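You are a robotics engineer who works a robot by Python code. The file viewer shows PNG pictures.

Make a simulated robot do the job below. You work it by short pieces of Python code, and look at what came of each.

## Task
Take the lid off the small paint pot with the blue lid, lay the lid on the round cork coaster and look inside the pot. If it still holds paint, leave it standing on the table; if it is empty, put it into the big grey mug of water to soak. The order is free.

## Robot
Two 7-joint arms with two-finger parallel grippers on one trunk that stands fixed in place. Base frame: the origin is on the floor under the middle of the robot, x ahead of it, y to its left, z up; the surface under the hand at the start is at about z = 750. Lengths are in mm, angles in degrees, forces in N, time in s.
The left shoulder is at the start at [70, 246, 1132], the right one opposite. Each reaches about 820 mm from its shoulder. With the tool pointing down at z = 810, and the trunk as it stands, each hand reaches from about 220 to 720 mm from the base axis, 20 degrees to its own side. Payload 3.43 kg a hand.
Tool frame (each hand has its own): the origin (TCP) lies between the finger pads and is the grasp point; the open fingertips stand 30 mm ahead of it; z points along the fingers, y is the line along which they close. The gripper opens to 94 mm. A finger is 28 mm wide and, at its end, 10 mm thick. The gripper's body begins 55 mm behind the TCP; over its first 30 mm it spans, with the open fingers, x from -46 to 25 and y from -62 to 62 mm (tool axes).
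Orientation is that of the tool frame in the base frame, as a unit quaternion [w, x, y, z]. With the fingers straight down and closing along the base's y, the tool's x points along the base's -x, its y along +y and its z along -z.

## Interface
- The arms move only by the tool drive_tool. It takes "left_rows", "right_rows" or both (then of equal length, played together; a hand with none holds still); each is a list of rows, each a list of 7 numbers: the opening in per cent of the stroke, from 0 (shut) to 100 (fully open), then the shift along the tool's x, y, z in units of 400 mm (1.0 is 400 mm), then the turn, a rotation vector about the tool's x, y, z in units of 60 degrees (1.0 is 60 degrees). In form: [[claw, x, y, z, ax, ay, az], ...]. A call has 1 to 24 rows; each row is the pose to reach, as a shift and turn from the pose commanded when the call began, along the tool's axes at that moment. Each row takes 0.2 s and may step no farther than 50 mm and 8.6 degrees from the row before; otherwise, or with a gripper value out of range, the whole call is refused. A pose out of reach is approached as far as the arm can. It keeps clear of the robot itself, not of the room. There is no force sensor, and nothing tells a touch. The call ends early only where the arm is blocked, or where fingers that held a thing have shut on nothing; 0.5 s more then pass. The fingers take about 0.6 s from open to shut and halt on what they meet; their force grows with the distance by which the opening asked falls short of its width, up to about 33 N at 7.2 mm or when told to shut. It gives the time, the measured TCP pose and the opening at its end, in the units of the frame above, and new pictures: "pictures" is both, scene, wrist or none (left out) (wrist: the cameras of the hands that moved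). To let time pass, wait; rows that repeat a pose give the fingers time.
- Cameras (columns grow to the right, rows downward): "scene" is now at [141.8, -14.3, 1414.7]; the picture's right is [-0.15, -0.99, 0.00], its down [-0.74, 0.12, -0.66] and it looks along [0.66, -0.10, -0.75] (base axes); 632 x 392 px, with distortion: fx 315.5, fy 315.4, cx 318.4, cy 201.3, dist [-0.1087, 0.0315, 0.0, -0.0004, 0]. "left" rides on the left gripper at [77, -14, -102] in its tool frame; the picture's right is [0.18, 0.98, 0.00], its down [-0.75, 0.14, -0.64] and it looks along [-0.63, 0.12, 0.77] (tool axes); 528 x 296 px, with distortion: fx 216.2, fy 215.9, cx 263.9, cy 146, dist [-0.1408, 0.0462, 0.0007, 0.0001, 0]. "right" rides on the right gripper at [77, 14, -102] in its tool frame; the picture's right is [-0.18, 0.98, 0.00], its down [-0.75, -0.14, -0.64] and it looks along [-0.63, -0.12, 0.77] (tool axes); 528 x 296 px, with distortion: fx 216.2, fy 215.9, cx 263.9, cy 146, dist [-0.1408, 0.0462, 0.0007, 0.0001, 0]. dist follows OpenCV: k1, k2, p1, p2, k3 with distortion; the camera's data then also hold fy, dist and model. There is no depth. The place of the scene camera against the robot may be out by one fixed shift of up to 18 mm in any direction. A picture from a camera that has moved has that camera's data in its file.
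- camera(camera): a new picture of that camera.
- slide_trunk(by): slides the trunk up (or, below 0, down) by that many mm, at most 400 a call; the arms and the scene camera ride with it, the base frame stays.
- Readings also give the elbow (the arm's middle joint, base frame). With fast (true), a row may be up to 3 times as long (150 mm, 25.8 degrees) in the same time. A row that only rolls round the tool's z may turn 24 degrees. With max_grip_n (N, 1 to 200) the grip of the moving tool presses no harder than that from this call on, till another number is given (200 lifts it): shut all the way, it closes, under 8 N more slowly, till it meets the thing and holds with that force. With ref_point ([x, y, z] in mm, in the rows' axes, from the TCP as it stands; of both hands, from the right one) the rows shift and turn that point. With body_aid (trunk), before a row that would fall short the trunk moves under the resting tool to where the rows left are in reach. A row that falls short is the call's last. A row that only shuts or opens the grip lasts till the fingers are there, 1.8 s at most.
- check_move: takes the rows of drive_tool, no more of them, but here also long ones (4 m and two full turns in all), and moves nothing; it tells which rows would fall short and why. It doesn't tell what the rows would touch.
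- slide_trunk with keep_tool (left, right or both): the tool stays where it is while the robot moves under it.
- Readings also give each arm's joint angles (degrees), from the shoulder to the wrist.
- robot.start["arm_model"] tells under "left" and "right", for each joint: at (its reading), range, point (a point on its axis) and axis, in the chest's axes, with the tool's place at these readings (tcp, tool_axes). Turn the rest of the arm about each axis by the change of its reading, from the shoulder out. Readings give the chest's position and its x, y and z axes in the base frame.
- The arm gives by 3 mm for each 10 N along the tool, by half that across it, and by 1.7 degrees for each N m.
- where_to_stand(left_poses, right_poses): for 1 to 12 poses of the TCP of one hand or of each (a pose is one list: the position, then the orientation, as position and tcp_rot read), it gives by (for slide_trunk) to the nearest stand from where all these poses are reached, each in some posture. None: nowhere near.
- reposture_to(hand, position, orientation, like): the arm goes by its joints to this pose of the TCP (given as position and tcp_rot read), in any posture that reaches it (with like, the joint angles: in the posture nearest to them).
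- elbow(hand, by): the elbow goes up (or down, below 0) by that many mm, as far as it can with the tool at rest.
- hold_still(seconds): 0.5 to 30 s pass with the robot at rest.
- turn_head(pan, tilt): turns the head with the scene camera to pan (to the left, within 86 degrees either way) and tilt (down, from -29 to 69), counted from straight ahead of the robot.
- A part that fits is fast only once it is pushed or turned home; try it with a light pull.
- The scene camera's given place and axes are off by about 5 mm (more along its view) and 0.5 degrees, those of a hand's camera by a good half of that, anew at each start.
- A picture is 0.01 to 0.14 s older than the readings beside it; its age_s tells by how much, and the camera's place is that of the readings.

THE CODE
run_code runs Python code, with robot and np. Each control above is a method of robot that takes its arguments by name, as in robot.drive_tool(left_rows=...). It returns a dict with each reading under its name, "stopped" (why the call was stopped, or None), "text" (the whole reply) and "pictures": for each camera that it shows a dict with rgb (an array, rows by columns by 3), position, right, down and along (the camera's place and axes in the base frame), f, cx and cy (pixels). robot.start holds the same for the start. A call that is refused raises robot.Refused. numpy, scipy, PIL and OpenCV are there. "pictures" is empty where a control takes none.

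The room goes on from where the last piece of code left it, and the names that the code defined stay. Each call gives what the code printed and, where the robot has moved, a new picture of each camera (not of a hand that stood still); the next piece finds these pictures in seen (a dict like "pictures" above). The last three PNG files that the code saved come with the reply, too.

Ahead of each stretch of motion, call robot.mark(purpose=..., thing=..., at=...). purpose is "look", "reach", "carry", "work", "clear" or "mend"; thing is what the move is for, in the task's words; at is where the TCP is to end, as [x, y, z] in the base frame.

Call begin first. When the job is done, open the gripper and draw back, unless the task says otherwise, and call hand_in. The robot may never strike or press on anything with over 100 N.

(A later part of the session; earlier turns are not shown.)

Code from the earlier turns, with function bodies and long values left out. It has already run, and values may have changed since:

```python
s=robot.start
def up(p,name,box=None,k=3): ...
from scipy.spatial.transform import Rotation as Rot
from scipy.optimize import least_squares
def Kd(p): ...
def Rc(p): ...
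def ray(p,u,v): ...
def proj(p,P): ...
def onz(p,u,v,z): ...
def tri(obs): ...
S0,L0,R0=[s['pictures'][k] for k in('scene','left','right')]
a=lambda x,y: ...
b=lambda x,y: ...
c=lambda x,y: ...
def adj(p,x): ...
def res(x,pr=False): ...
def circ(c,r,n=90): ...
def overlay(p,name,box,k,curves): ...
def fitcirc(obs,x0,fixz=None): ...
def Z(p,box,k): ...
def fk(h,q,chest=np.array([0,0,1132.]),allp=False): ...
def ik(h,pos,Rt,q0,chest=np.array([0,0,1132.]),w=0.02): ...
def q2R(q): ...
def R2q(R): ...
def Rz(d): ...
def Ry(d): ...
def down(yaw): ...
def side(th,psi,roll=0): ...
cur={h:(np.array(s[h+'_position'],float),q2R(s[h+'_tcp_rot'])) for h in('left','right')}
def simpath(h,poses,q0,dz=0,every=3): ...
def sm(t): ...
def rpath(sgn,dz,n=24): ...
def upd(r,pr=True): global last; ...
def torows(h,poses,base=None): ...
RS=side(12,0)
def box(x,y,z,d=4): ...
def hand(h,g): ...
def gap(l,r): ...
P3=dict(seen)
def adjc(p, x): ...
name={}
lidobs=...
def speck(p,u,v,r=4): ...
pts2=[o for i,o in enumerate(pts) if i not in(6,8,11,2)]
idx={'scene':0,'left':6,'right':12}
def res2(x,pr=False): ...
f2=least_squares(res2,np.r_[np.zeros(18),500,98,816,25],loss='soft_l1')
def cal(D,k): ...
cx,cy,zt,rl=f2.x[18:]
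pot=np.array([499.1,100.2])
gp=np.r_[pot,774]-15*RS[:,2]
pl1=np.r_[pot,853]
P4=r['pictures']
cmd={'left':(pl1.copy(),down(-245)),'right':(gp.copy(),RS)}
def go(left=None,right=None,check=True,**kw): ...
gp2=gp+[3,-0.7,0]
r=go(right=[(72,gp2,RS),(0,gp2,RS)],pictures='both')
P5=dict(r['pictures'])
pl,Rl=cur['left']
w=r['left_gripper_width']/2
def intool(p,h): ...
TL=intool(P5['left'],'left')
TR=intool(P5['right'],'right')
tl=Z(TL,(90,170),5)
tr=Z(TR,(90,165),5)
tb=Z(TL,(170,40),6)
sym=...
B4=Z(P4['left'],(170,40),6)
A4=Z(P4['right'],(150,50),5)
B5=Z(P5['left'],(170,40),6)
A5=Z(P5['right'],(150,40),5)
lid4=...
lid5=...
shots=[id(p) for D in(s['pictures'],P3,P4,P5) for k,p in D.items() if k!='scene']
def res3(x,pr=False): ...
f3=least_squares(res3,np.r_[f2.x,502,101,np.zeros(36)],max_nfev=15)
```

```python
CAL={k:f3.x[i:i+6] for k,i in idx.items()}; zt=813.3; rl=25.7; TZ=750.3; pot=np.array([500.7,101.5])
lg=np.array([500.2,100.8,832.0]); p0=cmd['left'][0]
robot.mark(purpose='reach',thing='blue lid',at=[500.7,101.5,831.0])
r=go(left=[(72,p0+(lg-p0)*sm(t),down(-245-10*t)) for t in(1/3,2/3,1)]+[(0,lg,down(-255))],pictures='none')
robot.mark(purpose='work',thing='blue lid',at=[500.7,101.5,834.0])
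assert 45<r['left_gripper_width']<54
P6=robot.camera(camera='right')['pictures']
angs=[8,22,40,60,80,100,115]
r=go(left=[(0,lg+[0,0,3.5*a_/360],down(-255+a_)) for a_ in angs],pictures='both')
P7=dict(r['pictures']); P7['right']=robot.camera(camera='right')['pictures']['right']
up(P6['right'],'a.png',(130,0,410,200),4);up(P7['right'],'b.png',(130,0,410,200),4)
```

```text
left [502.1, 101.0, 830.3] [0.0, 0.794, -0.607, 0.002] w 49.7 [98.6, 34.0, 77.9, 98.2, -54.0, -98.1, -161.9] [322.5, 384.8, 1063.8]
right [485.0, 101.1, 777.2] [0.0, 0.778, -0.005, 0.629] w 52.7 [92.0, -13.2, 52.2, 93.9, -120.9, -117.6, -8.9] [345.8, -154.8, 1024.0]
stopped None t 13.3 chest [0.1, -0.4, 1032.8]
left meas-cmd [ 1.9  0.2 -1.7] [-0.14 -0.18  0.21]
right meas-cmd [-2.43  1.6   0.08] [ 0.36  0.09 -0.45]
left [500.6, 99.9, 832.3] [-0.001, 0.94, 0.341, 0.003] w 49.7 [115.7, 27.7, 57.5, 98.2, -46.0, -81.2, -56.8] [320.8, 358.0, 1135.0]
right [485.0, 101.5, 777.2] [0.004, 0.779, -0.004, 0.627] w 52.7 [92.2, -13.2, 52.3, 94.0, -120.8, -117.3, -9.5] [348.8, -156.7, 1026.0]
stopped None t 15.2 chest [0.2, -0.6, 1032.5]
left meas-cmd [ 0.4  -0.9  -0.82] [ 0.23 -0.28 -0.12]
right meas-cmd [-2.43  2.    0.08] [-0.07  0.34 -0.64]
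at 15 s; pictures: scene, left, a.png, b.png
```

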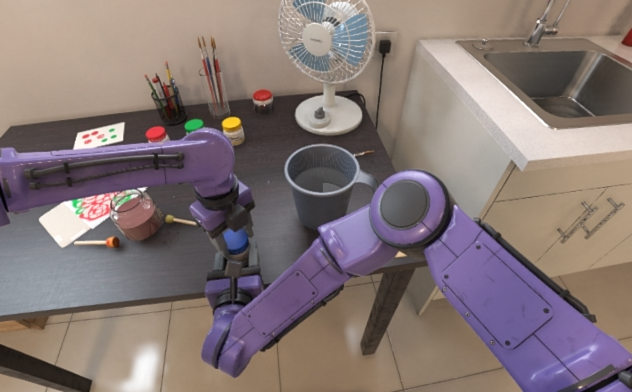

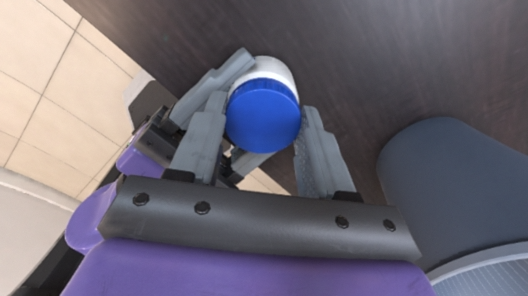

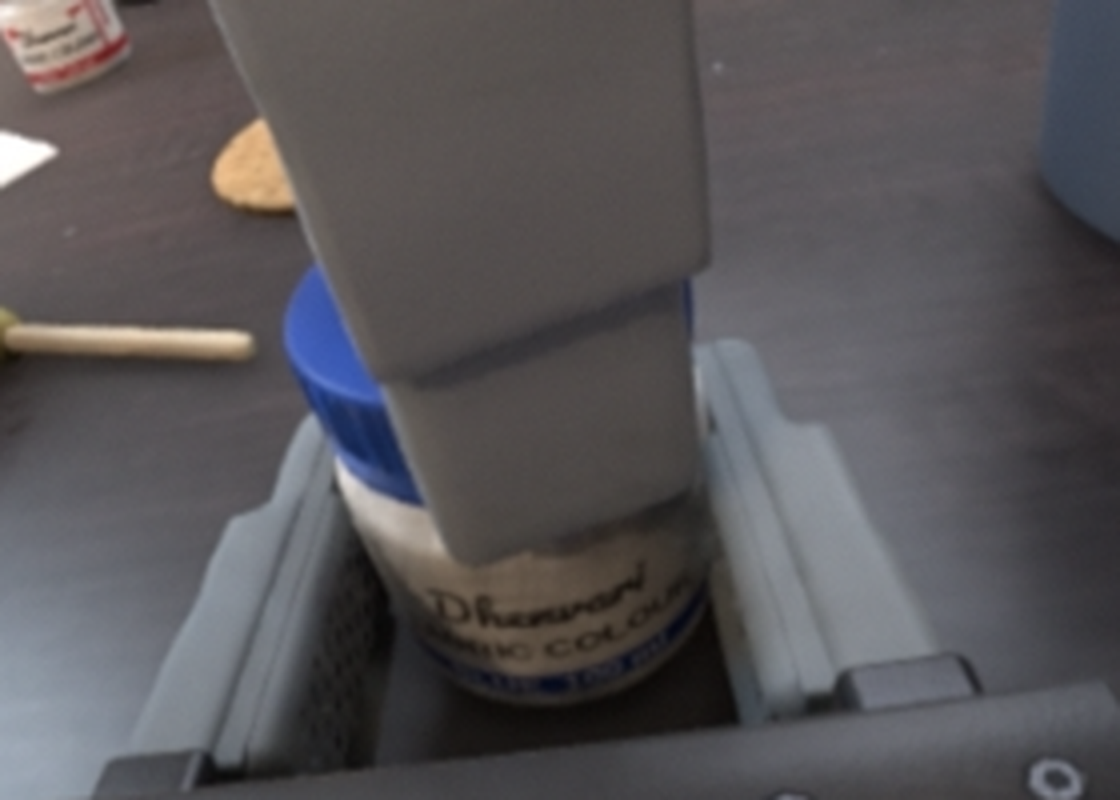

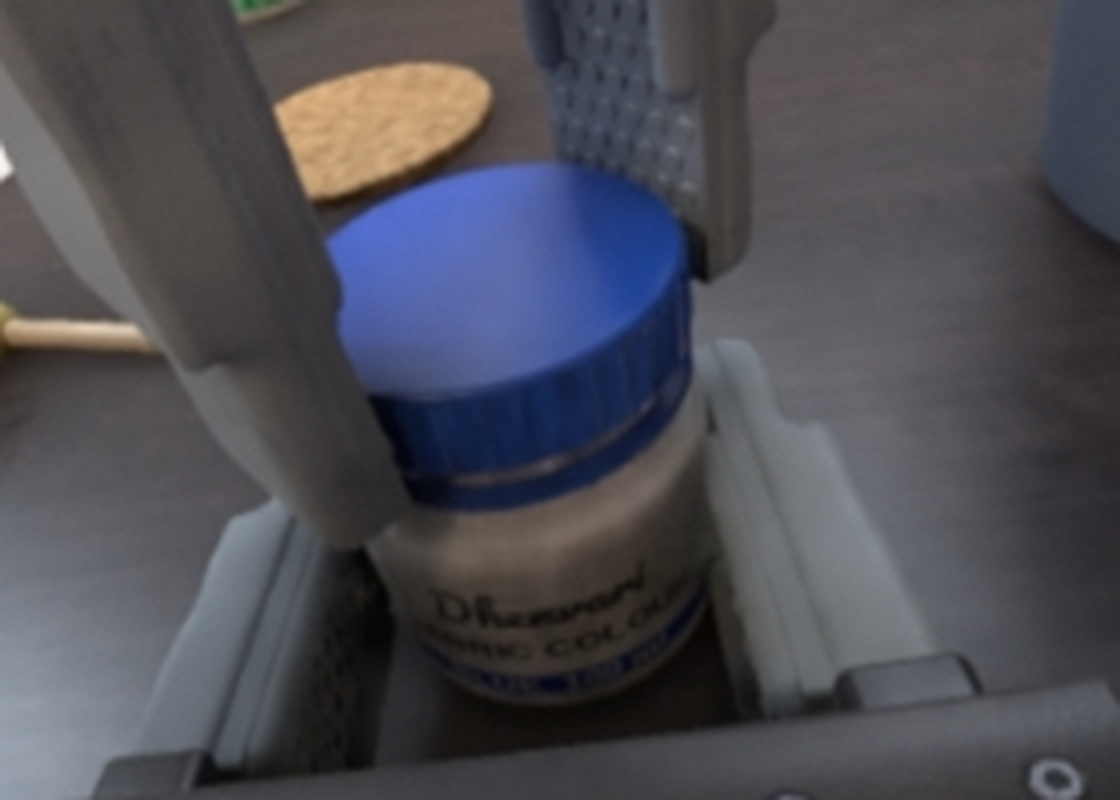

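```python
angs=[127]+list(np.arange(147,330,20))+[340]
LP=[(0,lg+[0,0.4,3.5*a_/360],down(-255+a_)) for a_ in angs]
print([round(gap((53,l[1]-[0,0,1],l[2]),(58,)+cur['right'])) for l in LP])
robot.mark(purpose='work',thing='blue lid',at=[500.7,101.5,834.5])
r=go(left=LP,pictures='both')
P8=dict(r['pictures']); P8['right']=robot.camera(camera='right')['pictures']['right']
up(P8['right'],'b.png',(130,0,410,200),4)
```

```text
[9, 9, 13, 9, 9, 9, 11, 11, 10, 10, 10, 14]
left [500.5, 101.1, 833.8] [0.0, -0.676, 0.737, -0.002] w 49.7 [142.9, -7.5, 17.5, 98.5, 6.7, -51.2, 121.8] [263.1, 199.1, 1243.5]
right [484.8, 101.1, 777.1] [0.001, 0.777, -0.003, 0.63] w 52.7 [92.1, -13.3, 52.1, 94.0, -121.0, -117.5, -9.1] [348.8, -156.7, 1026.0]
stopped None t 18.1 chest [0.3, -0.6, 1032.7]
left meas-cmd [ 0.3  -0.1  -1.51] [-0.17 -0.15  0.06]
right meas-cmd [-2.63  1.6  -0.02] [ 0.13 -0.07 -0.34]
at 18 s; pictures: scene, left, b.png
```

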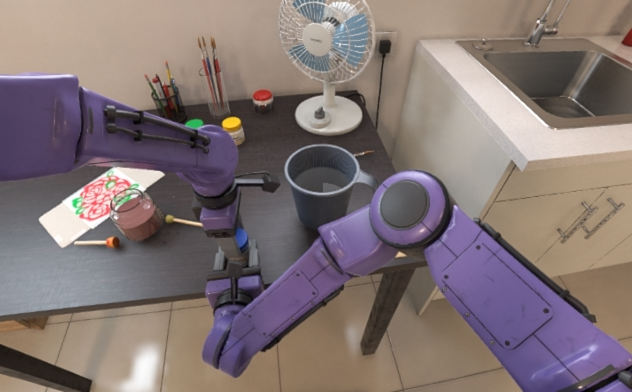

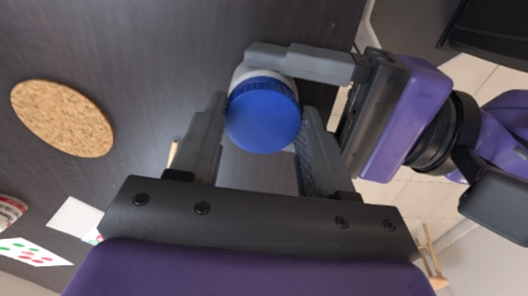

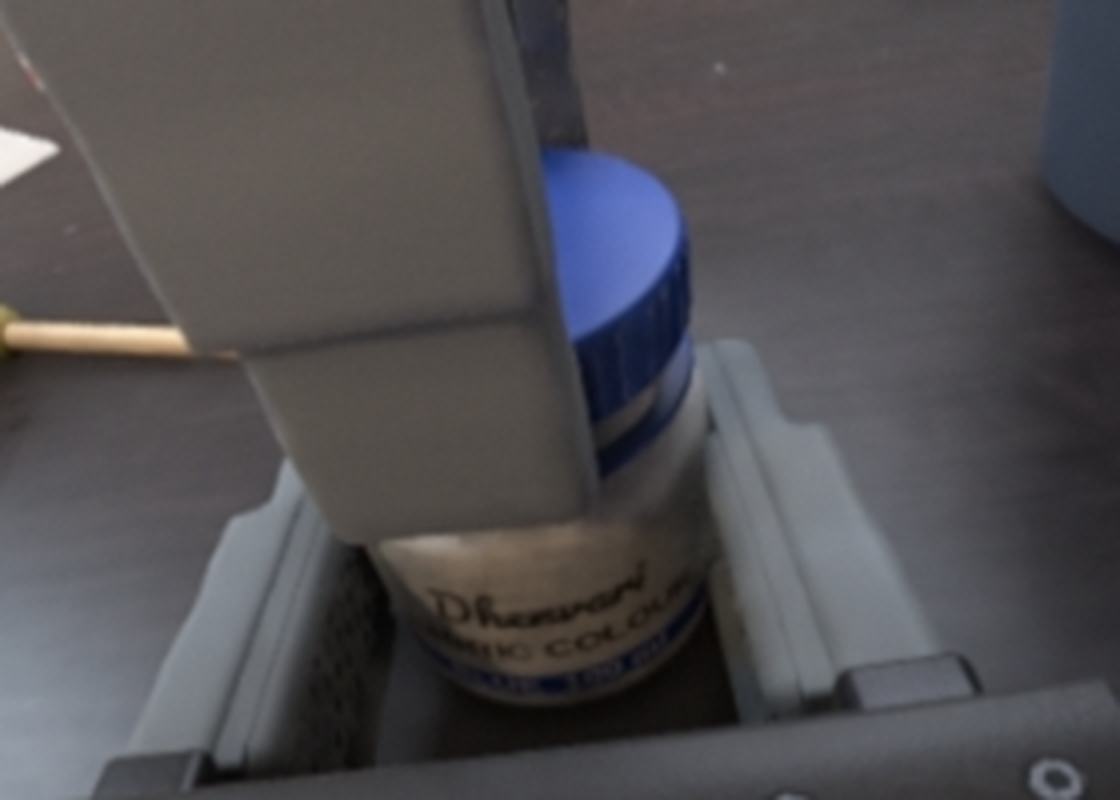

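```python
LP=[(0,lg+[0,0.4,dz],down(-255+a_)) for a_,dz in[(352,3.5),(370,3.8),(382,4.2),(382,9)]]
robot.mark(purpose='work',thing='blue lid',at=[500.7,101.5,840.0])
r=go(left=LP,pictures='both')
P9=dict(r['pictures']); P9['right']=robot.camera(camera='right')['pictures']['right']
up(P9['right'],'b.png',(130,0,410,200),4)
```

```text
left [500.7, 102.1, 840.2] [0.0, 0.895, -0.446, 0.003] w 49.7 [145.9, -16.1, 11.3, 98.5, 23.2, -52.3, 152.7] [248.6, 159.6, 1247.6]
right [485.1, 101.1, 777.1] [0.001, 0.778, -0.003, 0.629] w 52.7 [92.2, -13.2, 52.1, 94.0, -121.0, -117.3, -9.2] [348.8, -156.7, 1026.0]
stopped None t 19.3 chest [0.1, -0.5, 1032.7]
left meas-cmd [ 0.5  0.9 -0.8] [-0.15 -0.31  0.02]
right meas-cmd [-2.33  1.6  -0.02] [ 0.13  0.09 -0.34]
at 19 s; pictures: scene, left, b.png
```

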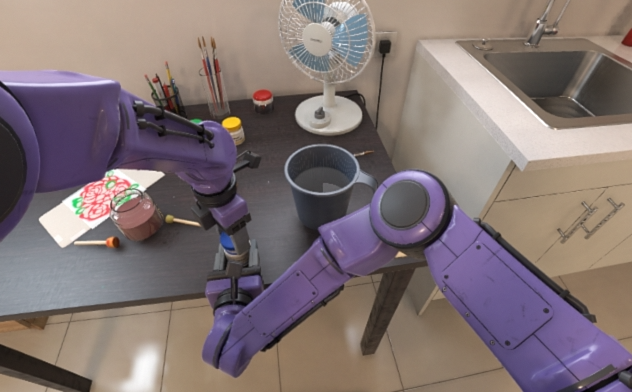

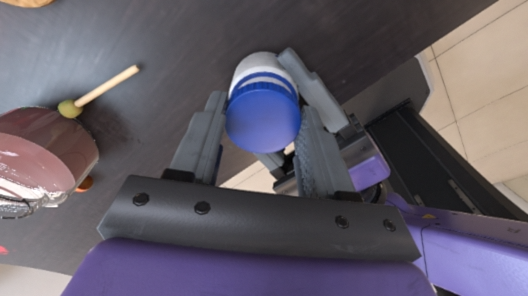

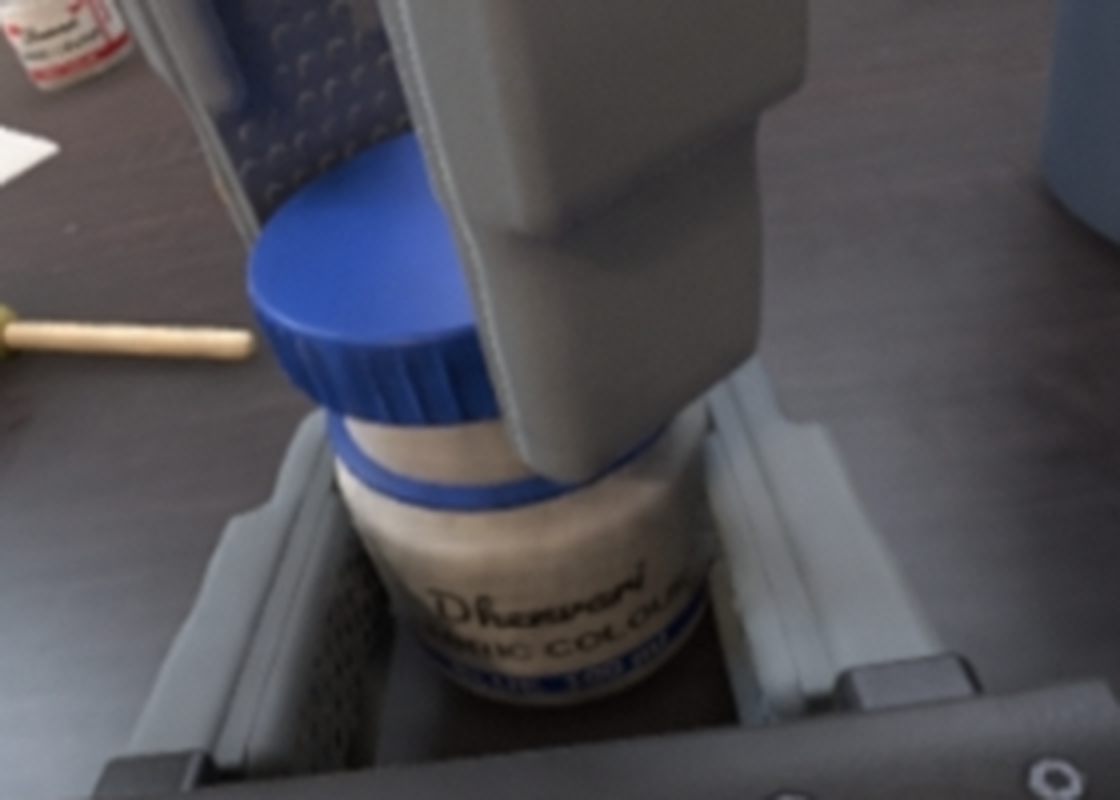

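```python
p0=cmd['left'][0]; u=np.array([np.cos(np.radians(15)),np.sin(np.radians(15)),0])
seq=[(0,9,0),(0,21,8),(3,31,24),(8,39,44),(15,44,64),(24,47,84),(34,48,101),(43,48,112)]
LP=[(0,p0+u*d+[0,0,h],down(127-a_)) for d,h,a_ in seq]
robot.mark(purpose='carry',thing='blue lid to the round cork coaster',at=[703,157,787])
r=go(left=LP,pictures='both')
P10=dict(r['pictures']); P10['right']=robot.camera(camera='right')['pictures']['right']
up(P10['right'],'b.png',(130,0,410,200),4);up(P10['left'],'a.png',(180,0,350,170),6);up(P10['scene'],'c.png',(190,190,290,290),9)
```

```text
Traceback (most recent call last):
  File "code21", line 6, in <module>
    r=go(left=LP,pictures='both')
  File "code15", line 10, in go
    r=robot.drive_tool(**a_,**kw); upd(r)
Refused: row 3 steps farther than a row can; nothing moved
at 19 s; pictures: scene
```

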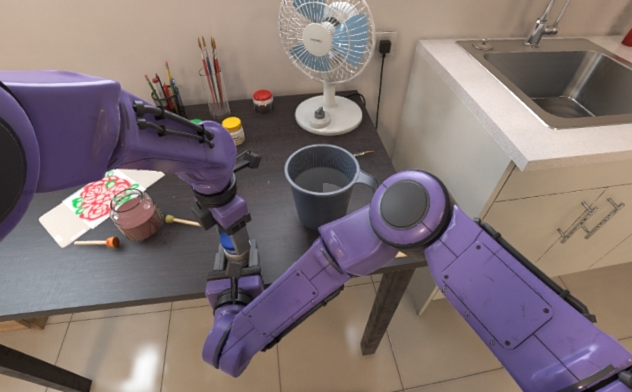

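```python
LP=[(0,p0+[0,0,10],down(127))]+[(0,p0+u*43*t**1.8+[0,0,10+38*(1-(1-t)**3)],down(127-110*t)) for t in np.arange(1,14)/13]
robot.mark(purpose='carry',thing='blue lid to the round cork coaster',at=[703,157,787])
r=go(left=LP,pictures='both')
P10=dict(r['pictures']); P10['right']=robot.camera(camera='right')['pictures']['right']
up(P10['right'],'b.png',(130,0,410,200),4);up(P10['left'],'a.png',(180,0,350,170),6);up(P10['scene'],'c.png',(190,190,290,290),9)
```

```text
left [541.3, 113.4, 887.7] [-0.001, -0.15, 0.989, 0.0] w 49.7 [137.2, 8.1, 29.9, 87.8, -10.4, -69.9, 70.9] [285.3, 271.0, 1228.3]
right [485.1, 101.2, 777.1] [0.002, 0.778, -0.003, 0.628] w 52.7 [92.3, -13.2, 52.2, 94.1, -120.9, -117.4, -9.3] [348.8, -156.7, 1026.0]
stopped None t 22.6 chest [0.1, -1.1, 1032.1]
left meas-cmd [-0.43  1.07 -1.3 ] [-0.02  0.11  0.25]
right meas-cmd [-2.33  1.7  -0.02] [ 0.04  0.18 -0.41]
at 23 s; pictures: scene, left, b.png, a.png, c.png
```

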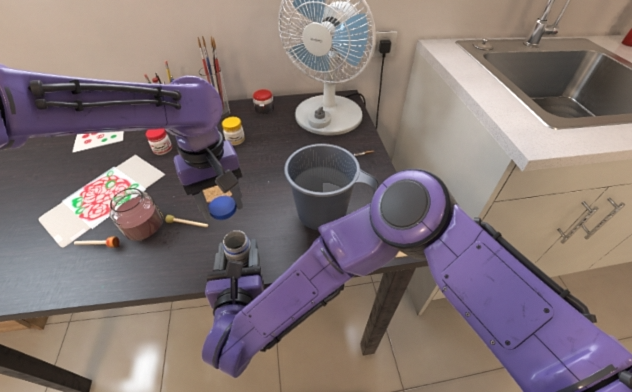

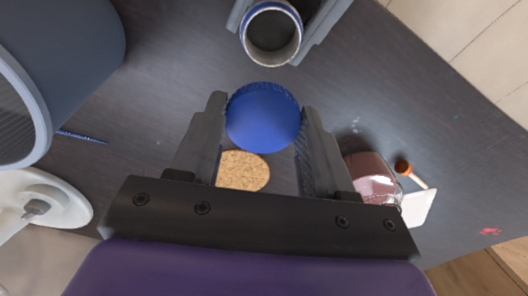

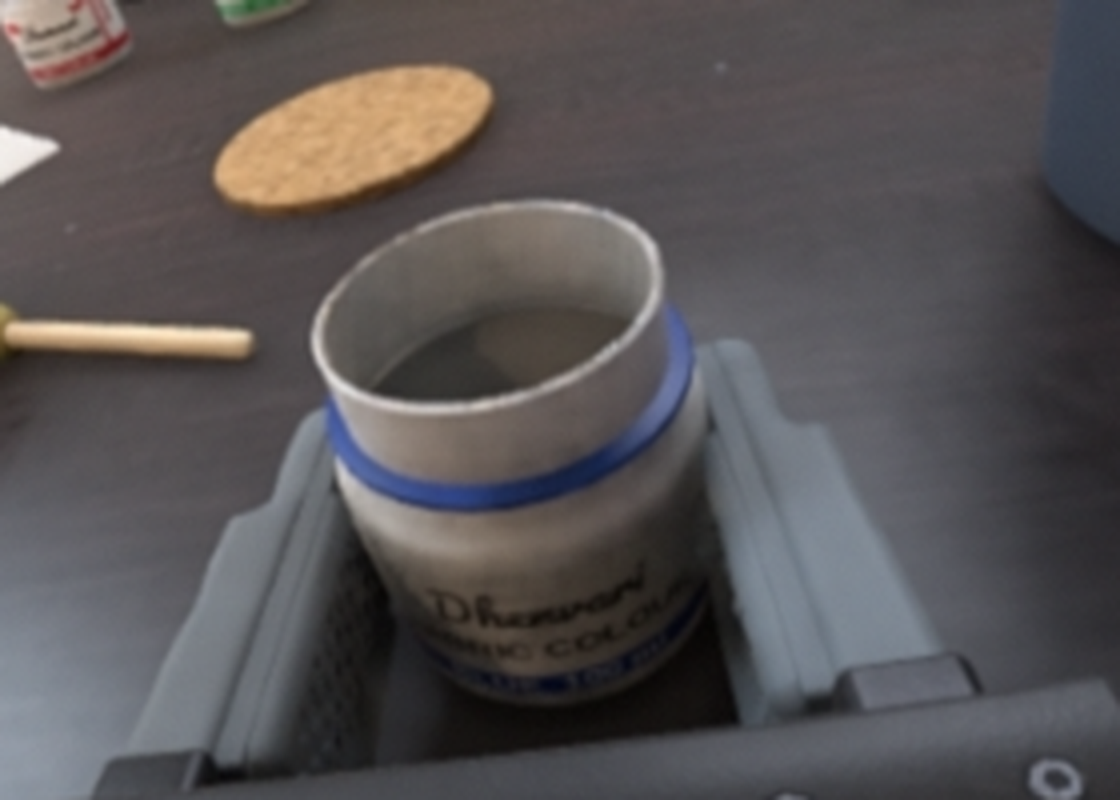

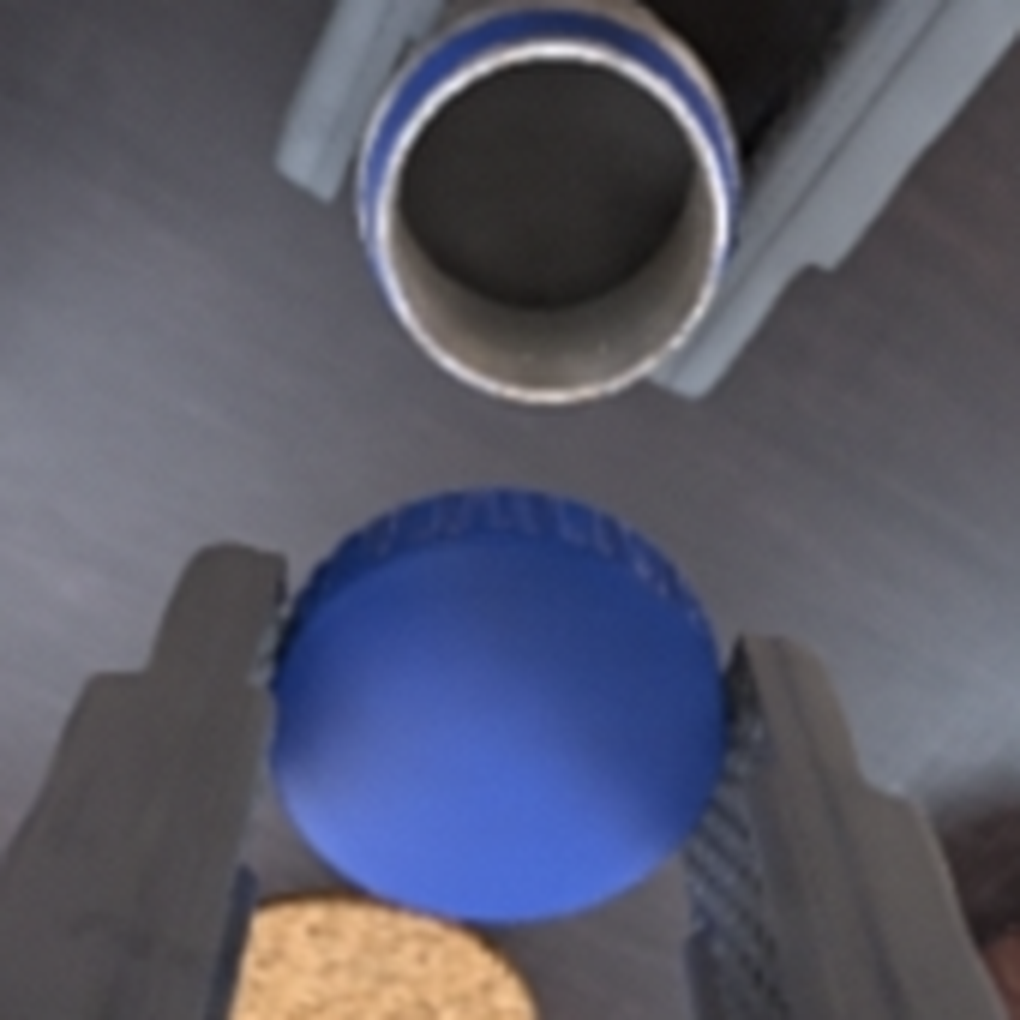

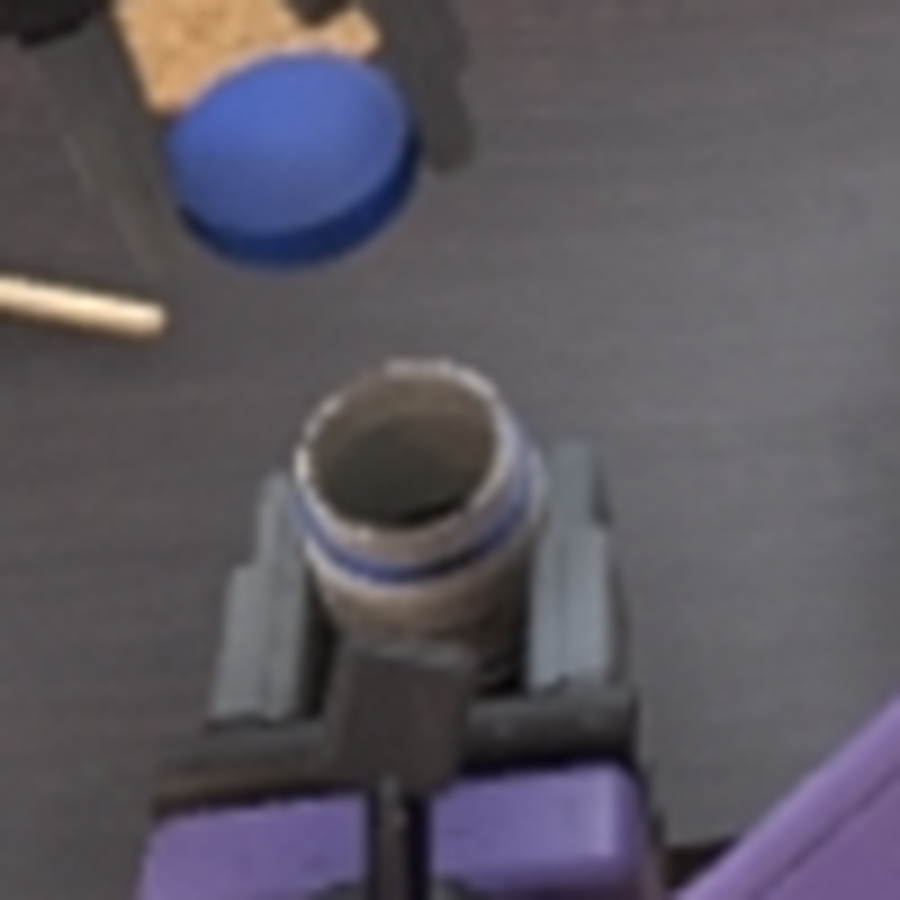

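```python
def avg(k,n=10):
    ps=[robot.camera(camera=k)['pictures'][k] for i in range(n)]
    q=dict(ps[-1]); q['rgbf']=np.mean([p['rgb'] for p in ps],0); return q
AV={k:avg(k,8) for k in('left','right','scene')}
def enh(q,lo,hi):
    e=dict(q); e['rgb']=np.clip((q['rgbf']-lo)/(hi-lo)*255,0,255).astype(np.uint8); return e
print(AV['left']['rgbf'][20:45,258:285].mean((0,1)),AV['right']['rgbf'][88:96,235:250].mean((0,1)))
up(enh(AV['left'],25,80),'a.png',(235,0,310,72),12)
overlay(adjc(enh(AV['left'],25,80),CAL['left']),'b.png',(235,0,310,72),12,[circ([*pot,811.5],22.5),circ([*pot,752],24),circ([*pot,795],21.5)])
up(enh(AV['scene'],20,130),'c.png',(215,222,260,267),20)
```

```text
[44.05 41.73 40.88] [55.14 53.3  50.61]
at 23 s; pictures: a.png, b.png, c.png
```

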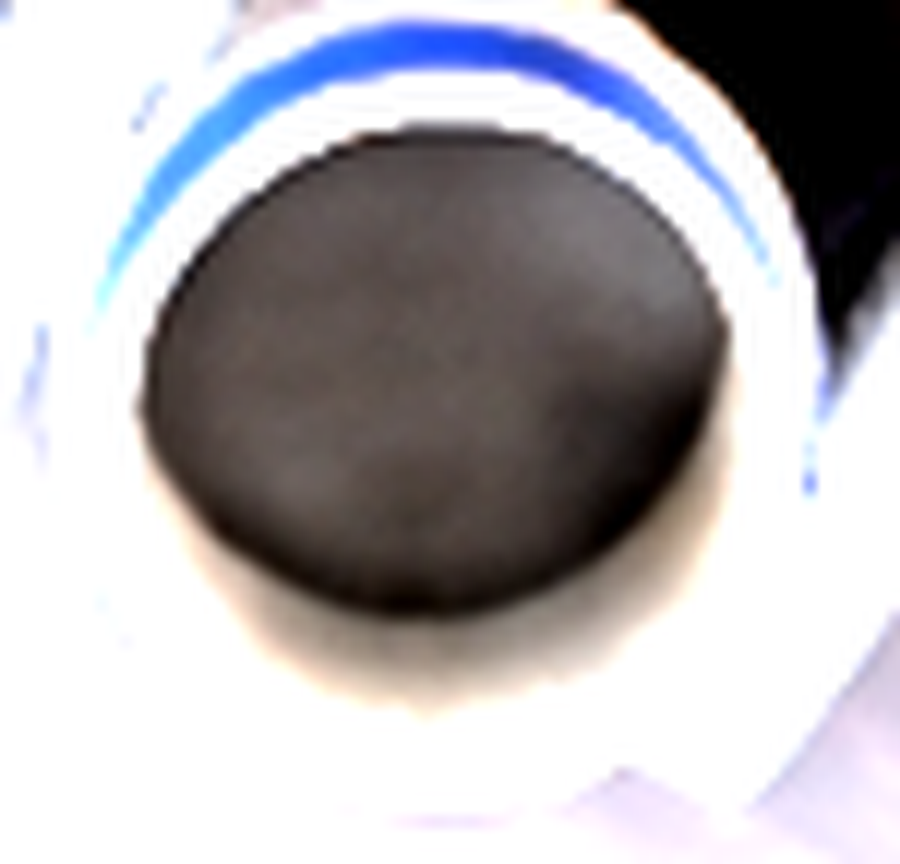

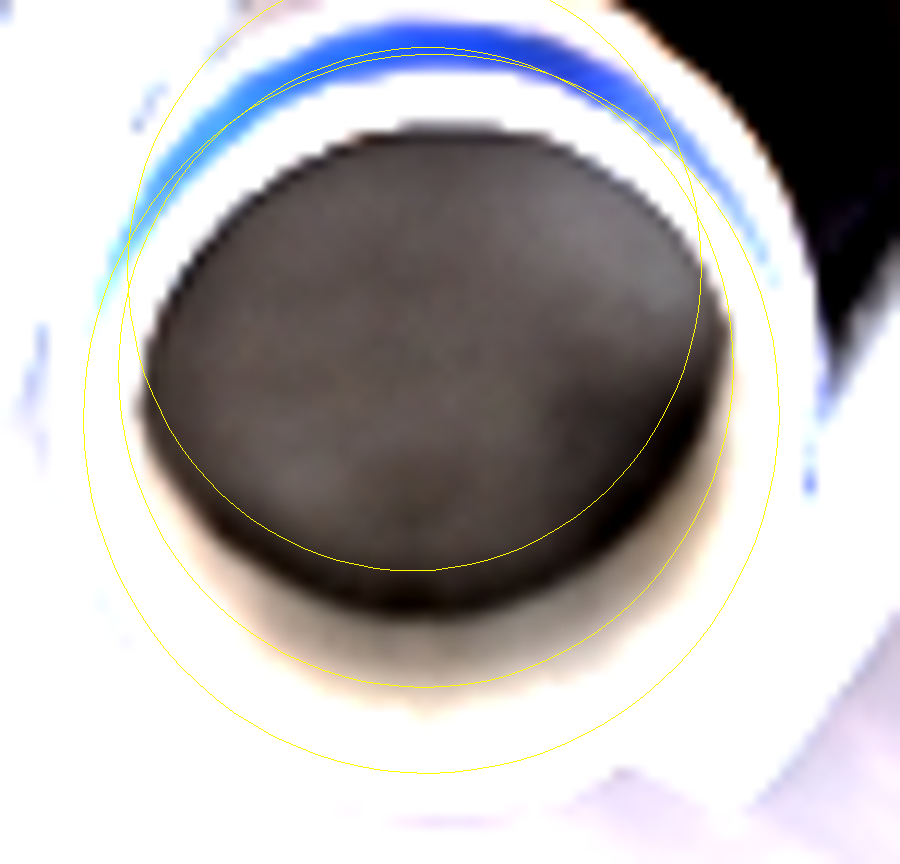

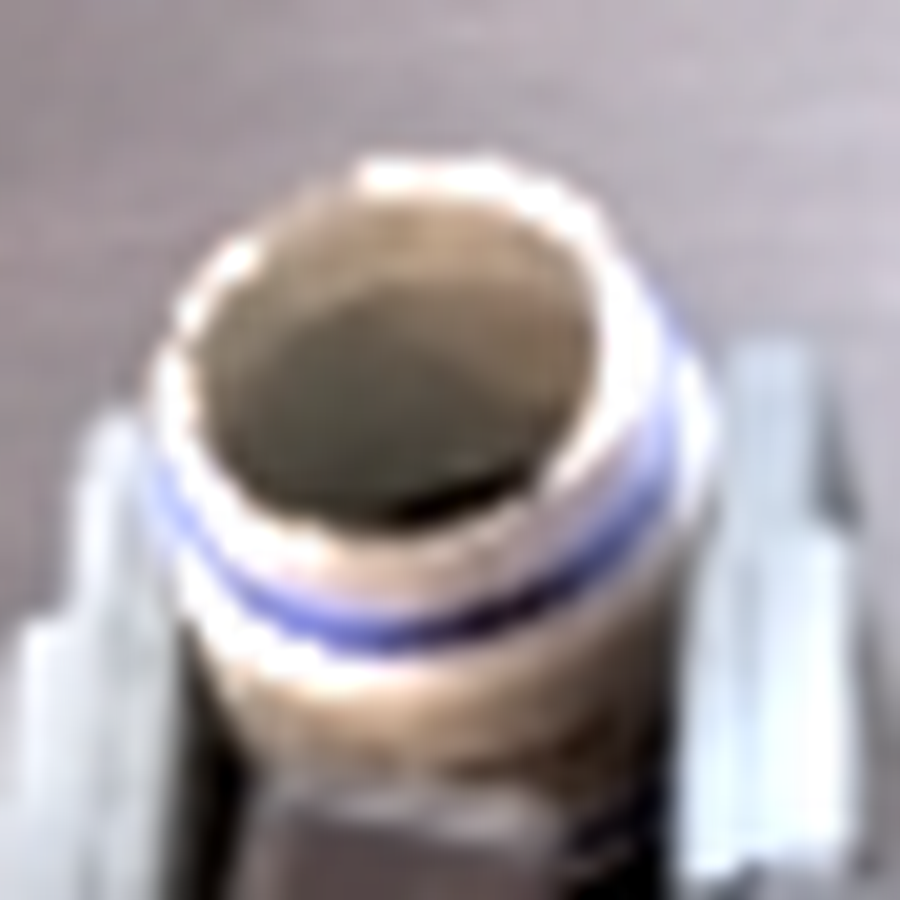

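```python
from scipy.ndimage import map_coordinates
Lq=adjc(AV['left'],CAL['left']); Rq=adjc(AV['right'],CAL['right'])
E=Z(Lq,(180,0),6);F=Z(Rq,(130,0),4);G=Z(Lq,(235,0),12)
rimL=[E(555,48),E(384,220),E(550,397),E(721,225),E(432,100),E(675,97),E(430,342),E(672,345)]
rimR=[F(317,340),F(535,204),F(659,272),F(440,411),F(585,368),F(400,240)]
print('rim',fitcirc(rimL+rimR,[500,101,811,22])); xr,_=fitcirc(rimL,[500,101,811,22],811.5);print(xr)
g=AV['left']['rgbf'].mean(2); c0=np.array([235+430/12,330/12]); B_=[]
for an in np.radians(np.arange(15,166,10)):
    rr=np.arange(18,28,.1); v=map_coordinates(g,[c0[1]+rr*np.sin(an),c0[0]+rr*np.cos(an)],order=3)
    i=np.argmax(v>52); B_.append((Lq,c0[0]+rr[i]*np.cos(an),c0[1]+rr[i]*np.sin(an)))
for z in(745,752,758,765,775,785,795):
    d=np.array([np.linalg.norm(onz(*o,z)[:2]-xr[:2]) for o in B_]);print(z,d.mean().round(1),d.std().round(2))
co=[F(214,170),F(440,64),F(494,95),F(300,92),F(290,205),F(420,163),E(340,897),E(470,925),E(535,1000)]
S1=adjc(S0,CAL['scene']);L1=adjc(L0,CAL['left']);R1=adjc(R0,CAL['right'])
a1=Z(S1,(120,130),5);b1=Z(L1,(0,0),4);c1=Z(R1,(200,0),4)
print('coaster',fitcirc(co+[a1(437,425),a1(545,340),a1(625,400),a1(510,489),a1(470,365),c1(810,315),c1(935,198),c1(989,250),c1(865,371),c1(950,335),b1(873,450),b1(815,507)],[705,156,757,45]))
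up(enh(AV['left'],20,170),'a.png',(235,0,310,72),12);up(enh(AV['right'],20,170),'b.png',(200,40,305,115),10)
```

```text
rim (array([502.17, 102.39, 809.63,  22.54]), array([-0.9, -1.4,  0.5,  0.5, -1.2,  0.2, -0.8,  0.9, -1.4,  1.2,  2. ,
       -0. ,  0.9, -0.6, -0. ]))
[501.84 103.3  811.    22.06]
745 29.0 1.08
752 27.4 0.8
758 25.9 0.57
765 24.3 0.35
775 22.1 0.49
785 19.9 0.97
795 17.8 1.56
coaster (array([709.83, 159.48, 757.59,  51.72]), array([-1.6, -0.4, -0.5,  1.8,  2.1, -0.7, -1.7,  0.9, -0.5, -0.9, -0. ,
        0.1,  2.4,  0.7,  0.4, -0.5, -1.7, -0.3,  1. ,  0.1, -0.8,  0. ]))
at 23 s; pictures: a.png, b.png
```

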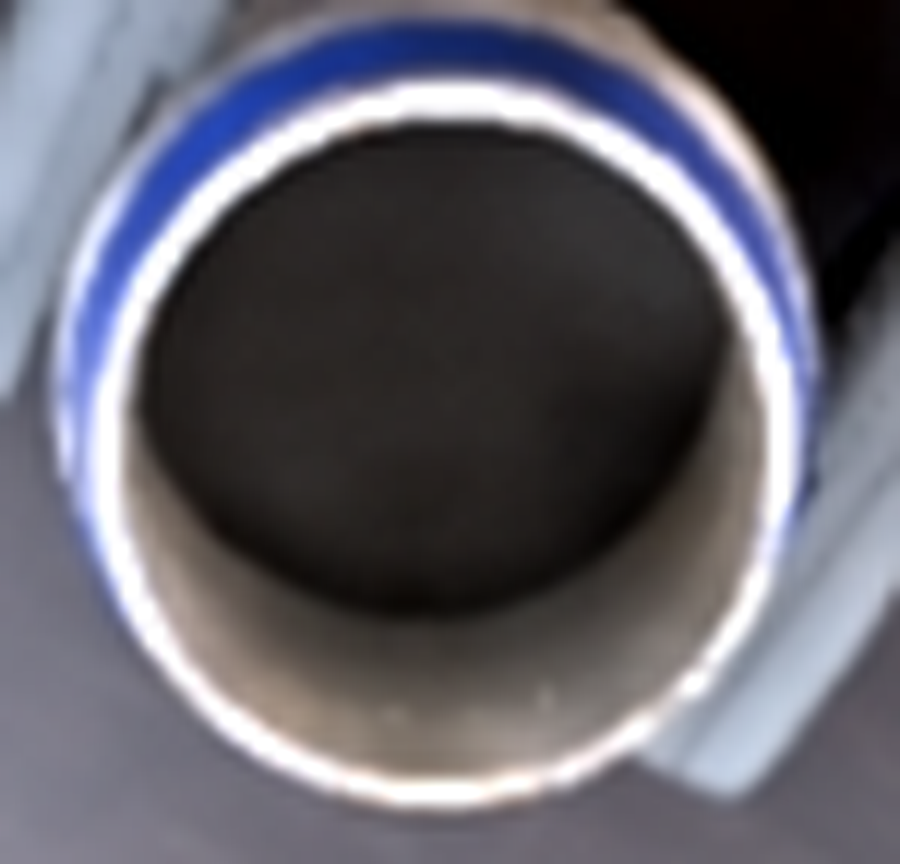

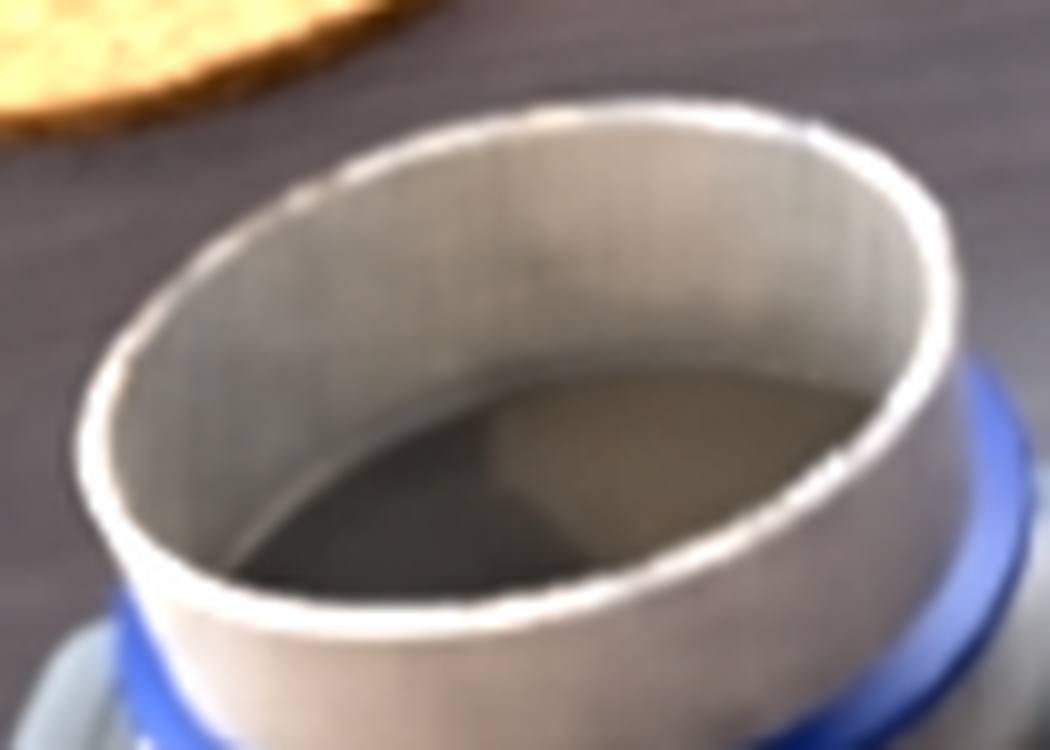

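```python
H=Z(Rq,(200,40),10)
rimR=[H(92,445),H(660,110),H(940,290),H(380,620),H(760,512),H(300,200),H(150,555),H(860,160)]
xr2,e=fitcirc(rimR,[500,101,811,22],811.5);print(xr2,e,Rq['position'],Lq['position'])
BR=[H(245,570),H(330,480),H(480,400),H(620,370),H(760,372),H(870,398)]
for z in(765,775,780,785,790,795):
    d=np.array([np.linalg.norm(onz(*o,z)[:2]-xr2[:2]) for o in BR]);print(z,d)
overlay(adjc(enh(AV['left'],20,170),CAL['left']),'a.png',(235,0,310,72),12,[circ([*xr[:2],z],r_) for z,r_ in[(811.5,21.3),(790,21.3),(752,26)]])
print(g[45:70,268:273].mean(1))
```

```text
[499.71 100.46 811.    21.96] [ 0.1  0.1  0.   0.1 -0.2 -0.2  0.   0.1  0. ] [402.93  86.88 871.54] [469.85  79.7  990.54]
765 [57.34 62.96 66.21 65.52 62.5  58.54]
775 [43.98 48.32 50.84 50.29 48.03 45.18]
780 [37.53 41.09 43.16 42.7  40.9  38.73]
785 [31.35 33.95 35.48 35.12 33.9  32.57]
790 [25.66 26.99 27.81 27.59 27.12 26.88]
795 [20.83 20.39 20.15 20.13 20.78 22.06]
[ 38.44  36.53  34.09  31.02  28.24  26.73  34.8   47.8   52.4   54.77
  58.27  63.44  68.4   73.77  80.88  86.44  89.36  89.72  89.32 108.92
 169.85 181.1  107.08  78.57  84.22]
at 23 s; pictures: a.png
```

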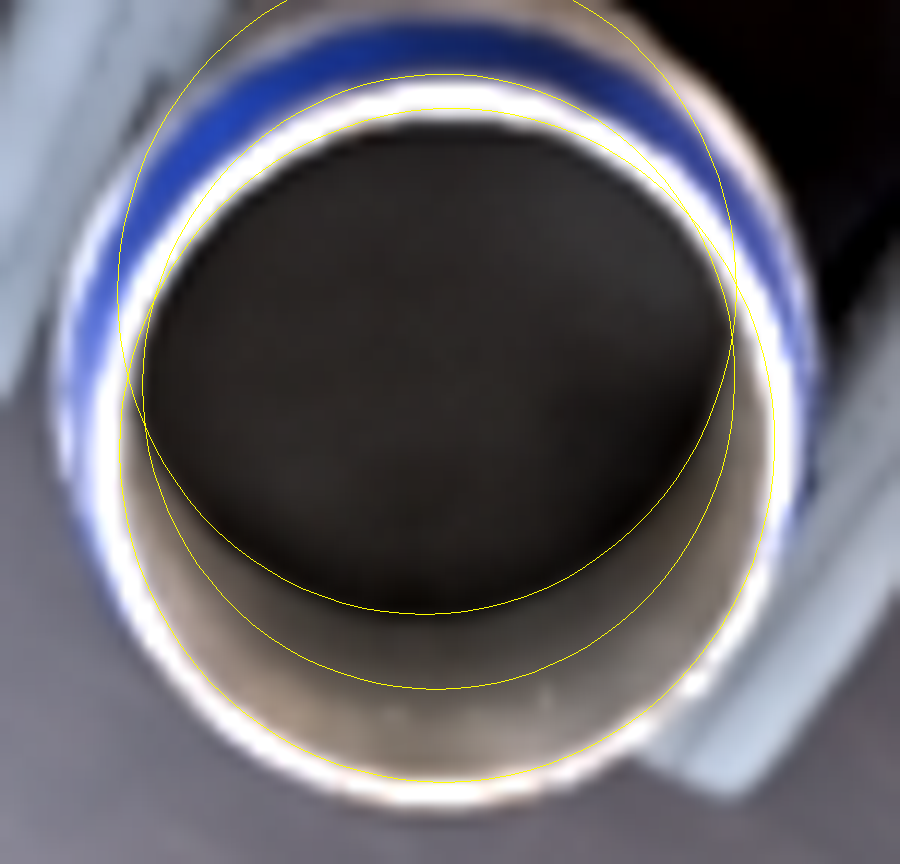

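```python
p0=cmd['left'][0]; pr0=cmd['right'][0]
def plan(lean,xy):
    Rc_=Rz(-8)@Ry(-lean)@down(0); pe=np.r_[xy,768.]-30*Rc_[:,2]
    n=9; out=[]
    for t in np.arange(1,n+1)/n:
        k=sm(t); out.append((0,p0+(pe-p0)*np.array([1-(1-k)**1.4,1-(1-k)**1.4,k**2]),Rz(-8)@Ry(-lean*min(1,k*1.3))@down(25*(1-k))))
    return out
for lean in(3,4,5,6,7):
    print(lean,robot.check_move(left_rows=torows('left',plan(lean,[705,159]),cmd['left']))['text'][:120])
LP=plan(6,[705,159])
RP=[(100,pr0,RS)]*3+[(100,pr0+np.array([-75,0,0])*sm(t)+np.array([0,-12,25])*t**3,RS) for t in np.arange(1,7)/6]
robot.mark(purpose='carry',thing='blue lid to the round cork coaster',at=[702,159,789])
r=go(left=LP,right=RP,pictures='both')
P11=dict(r['pictures'])
up(P11['right'],'b.png',(160,0,340,150),6);up(P11['left'],'a.png',(170,40,370,200),6);up(P11['scene'],'c.png',(190,160,290,280),8)
```

```text
3 left hand would fall short: row 8, 9 (row 8: the arm is stretched; short by 3.0 mm and 0.0 degrees; no clear posture rea
4 every row is in reach
5 every row is in reach
6 every row is in reach
7 every row is in reach
left [702.0, 160.0, 796.6] [0.053, 0.07, 0.996, -0.003] w 49.7 [98.6, 0.9, 34.1, 28.9, -12.9, -81.3, 31.0] [359.9, 235.1, 1048.0]
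right [411.1, 88.8, 800.0] [0.001, 0.778, -0.003, 0.628] w 93.6 [89.9, -10.5, 57.9, 108.0, -107.6, -141.9, 4.3] [351.1, -168.5, 1014.1]
stopped None t 24.9 chest [-0.2, 0.4, 1031.7]
left meas-cmd [ 0.11  0.56 -1.24] [ 0.07 -0.1  -0.04]
right meas-cmd [-1.33  1.3  -2.12] [ 0.13  0.18 -0.34]
at 25 s; pictures: scene, right, left, b.png, a.png, c.png
```

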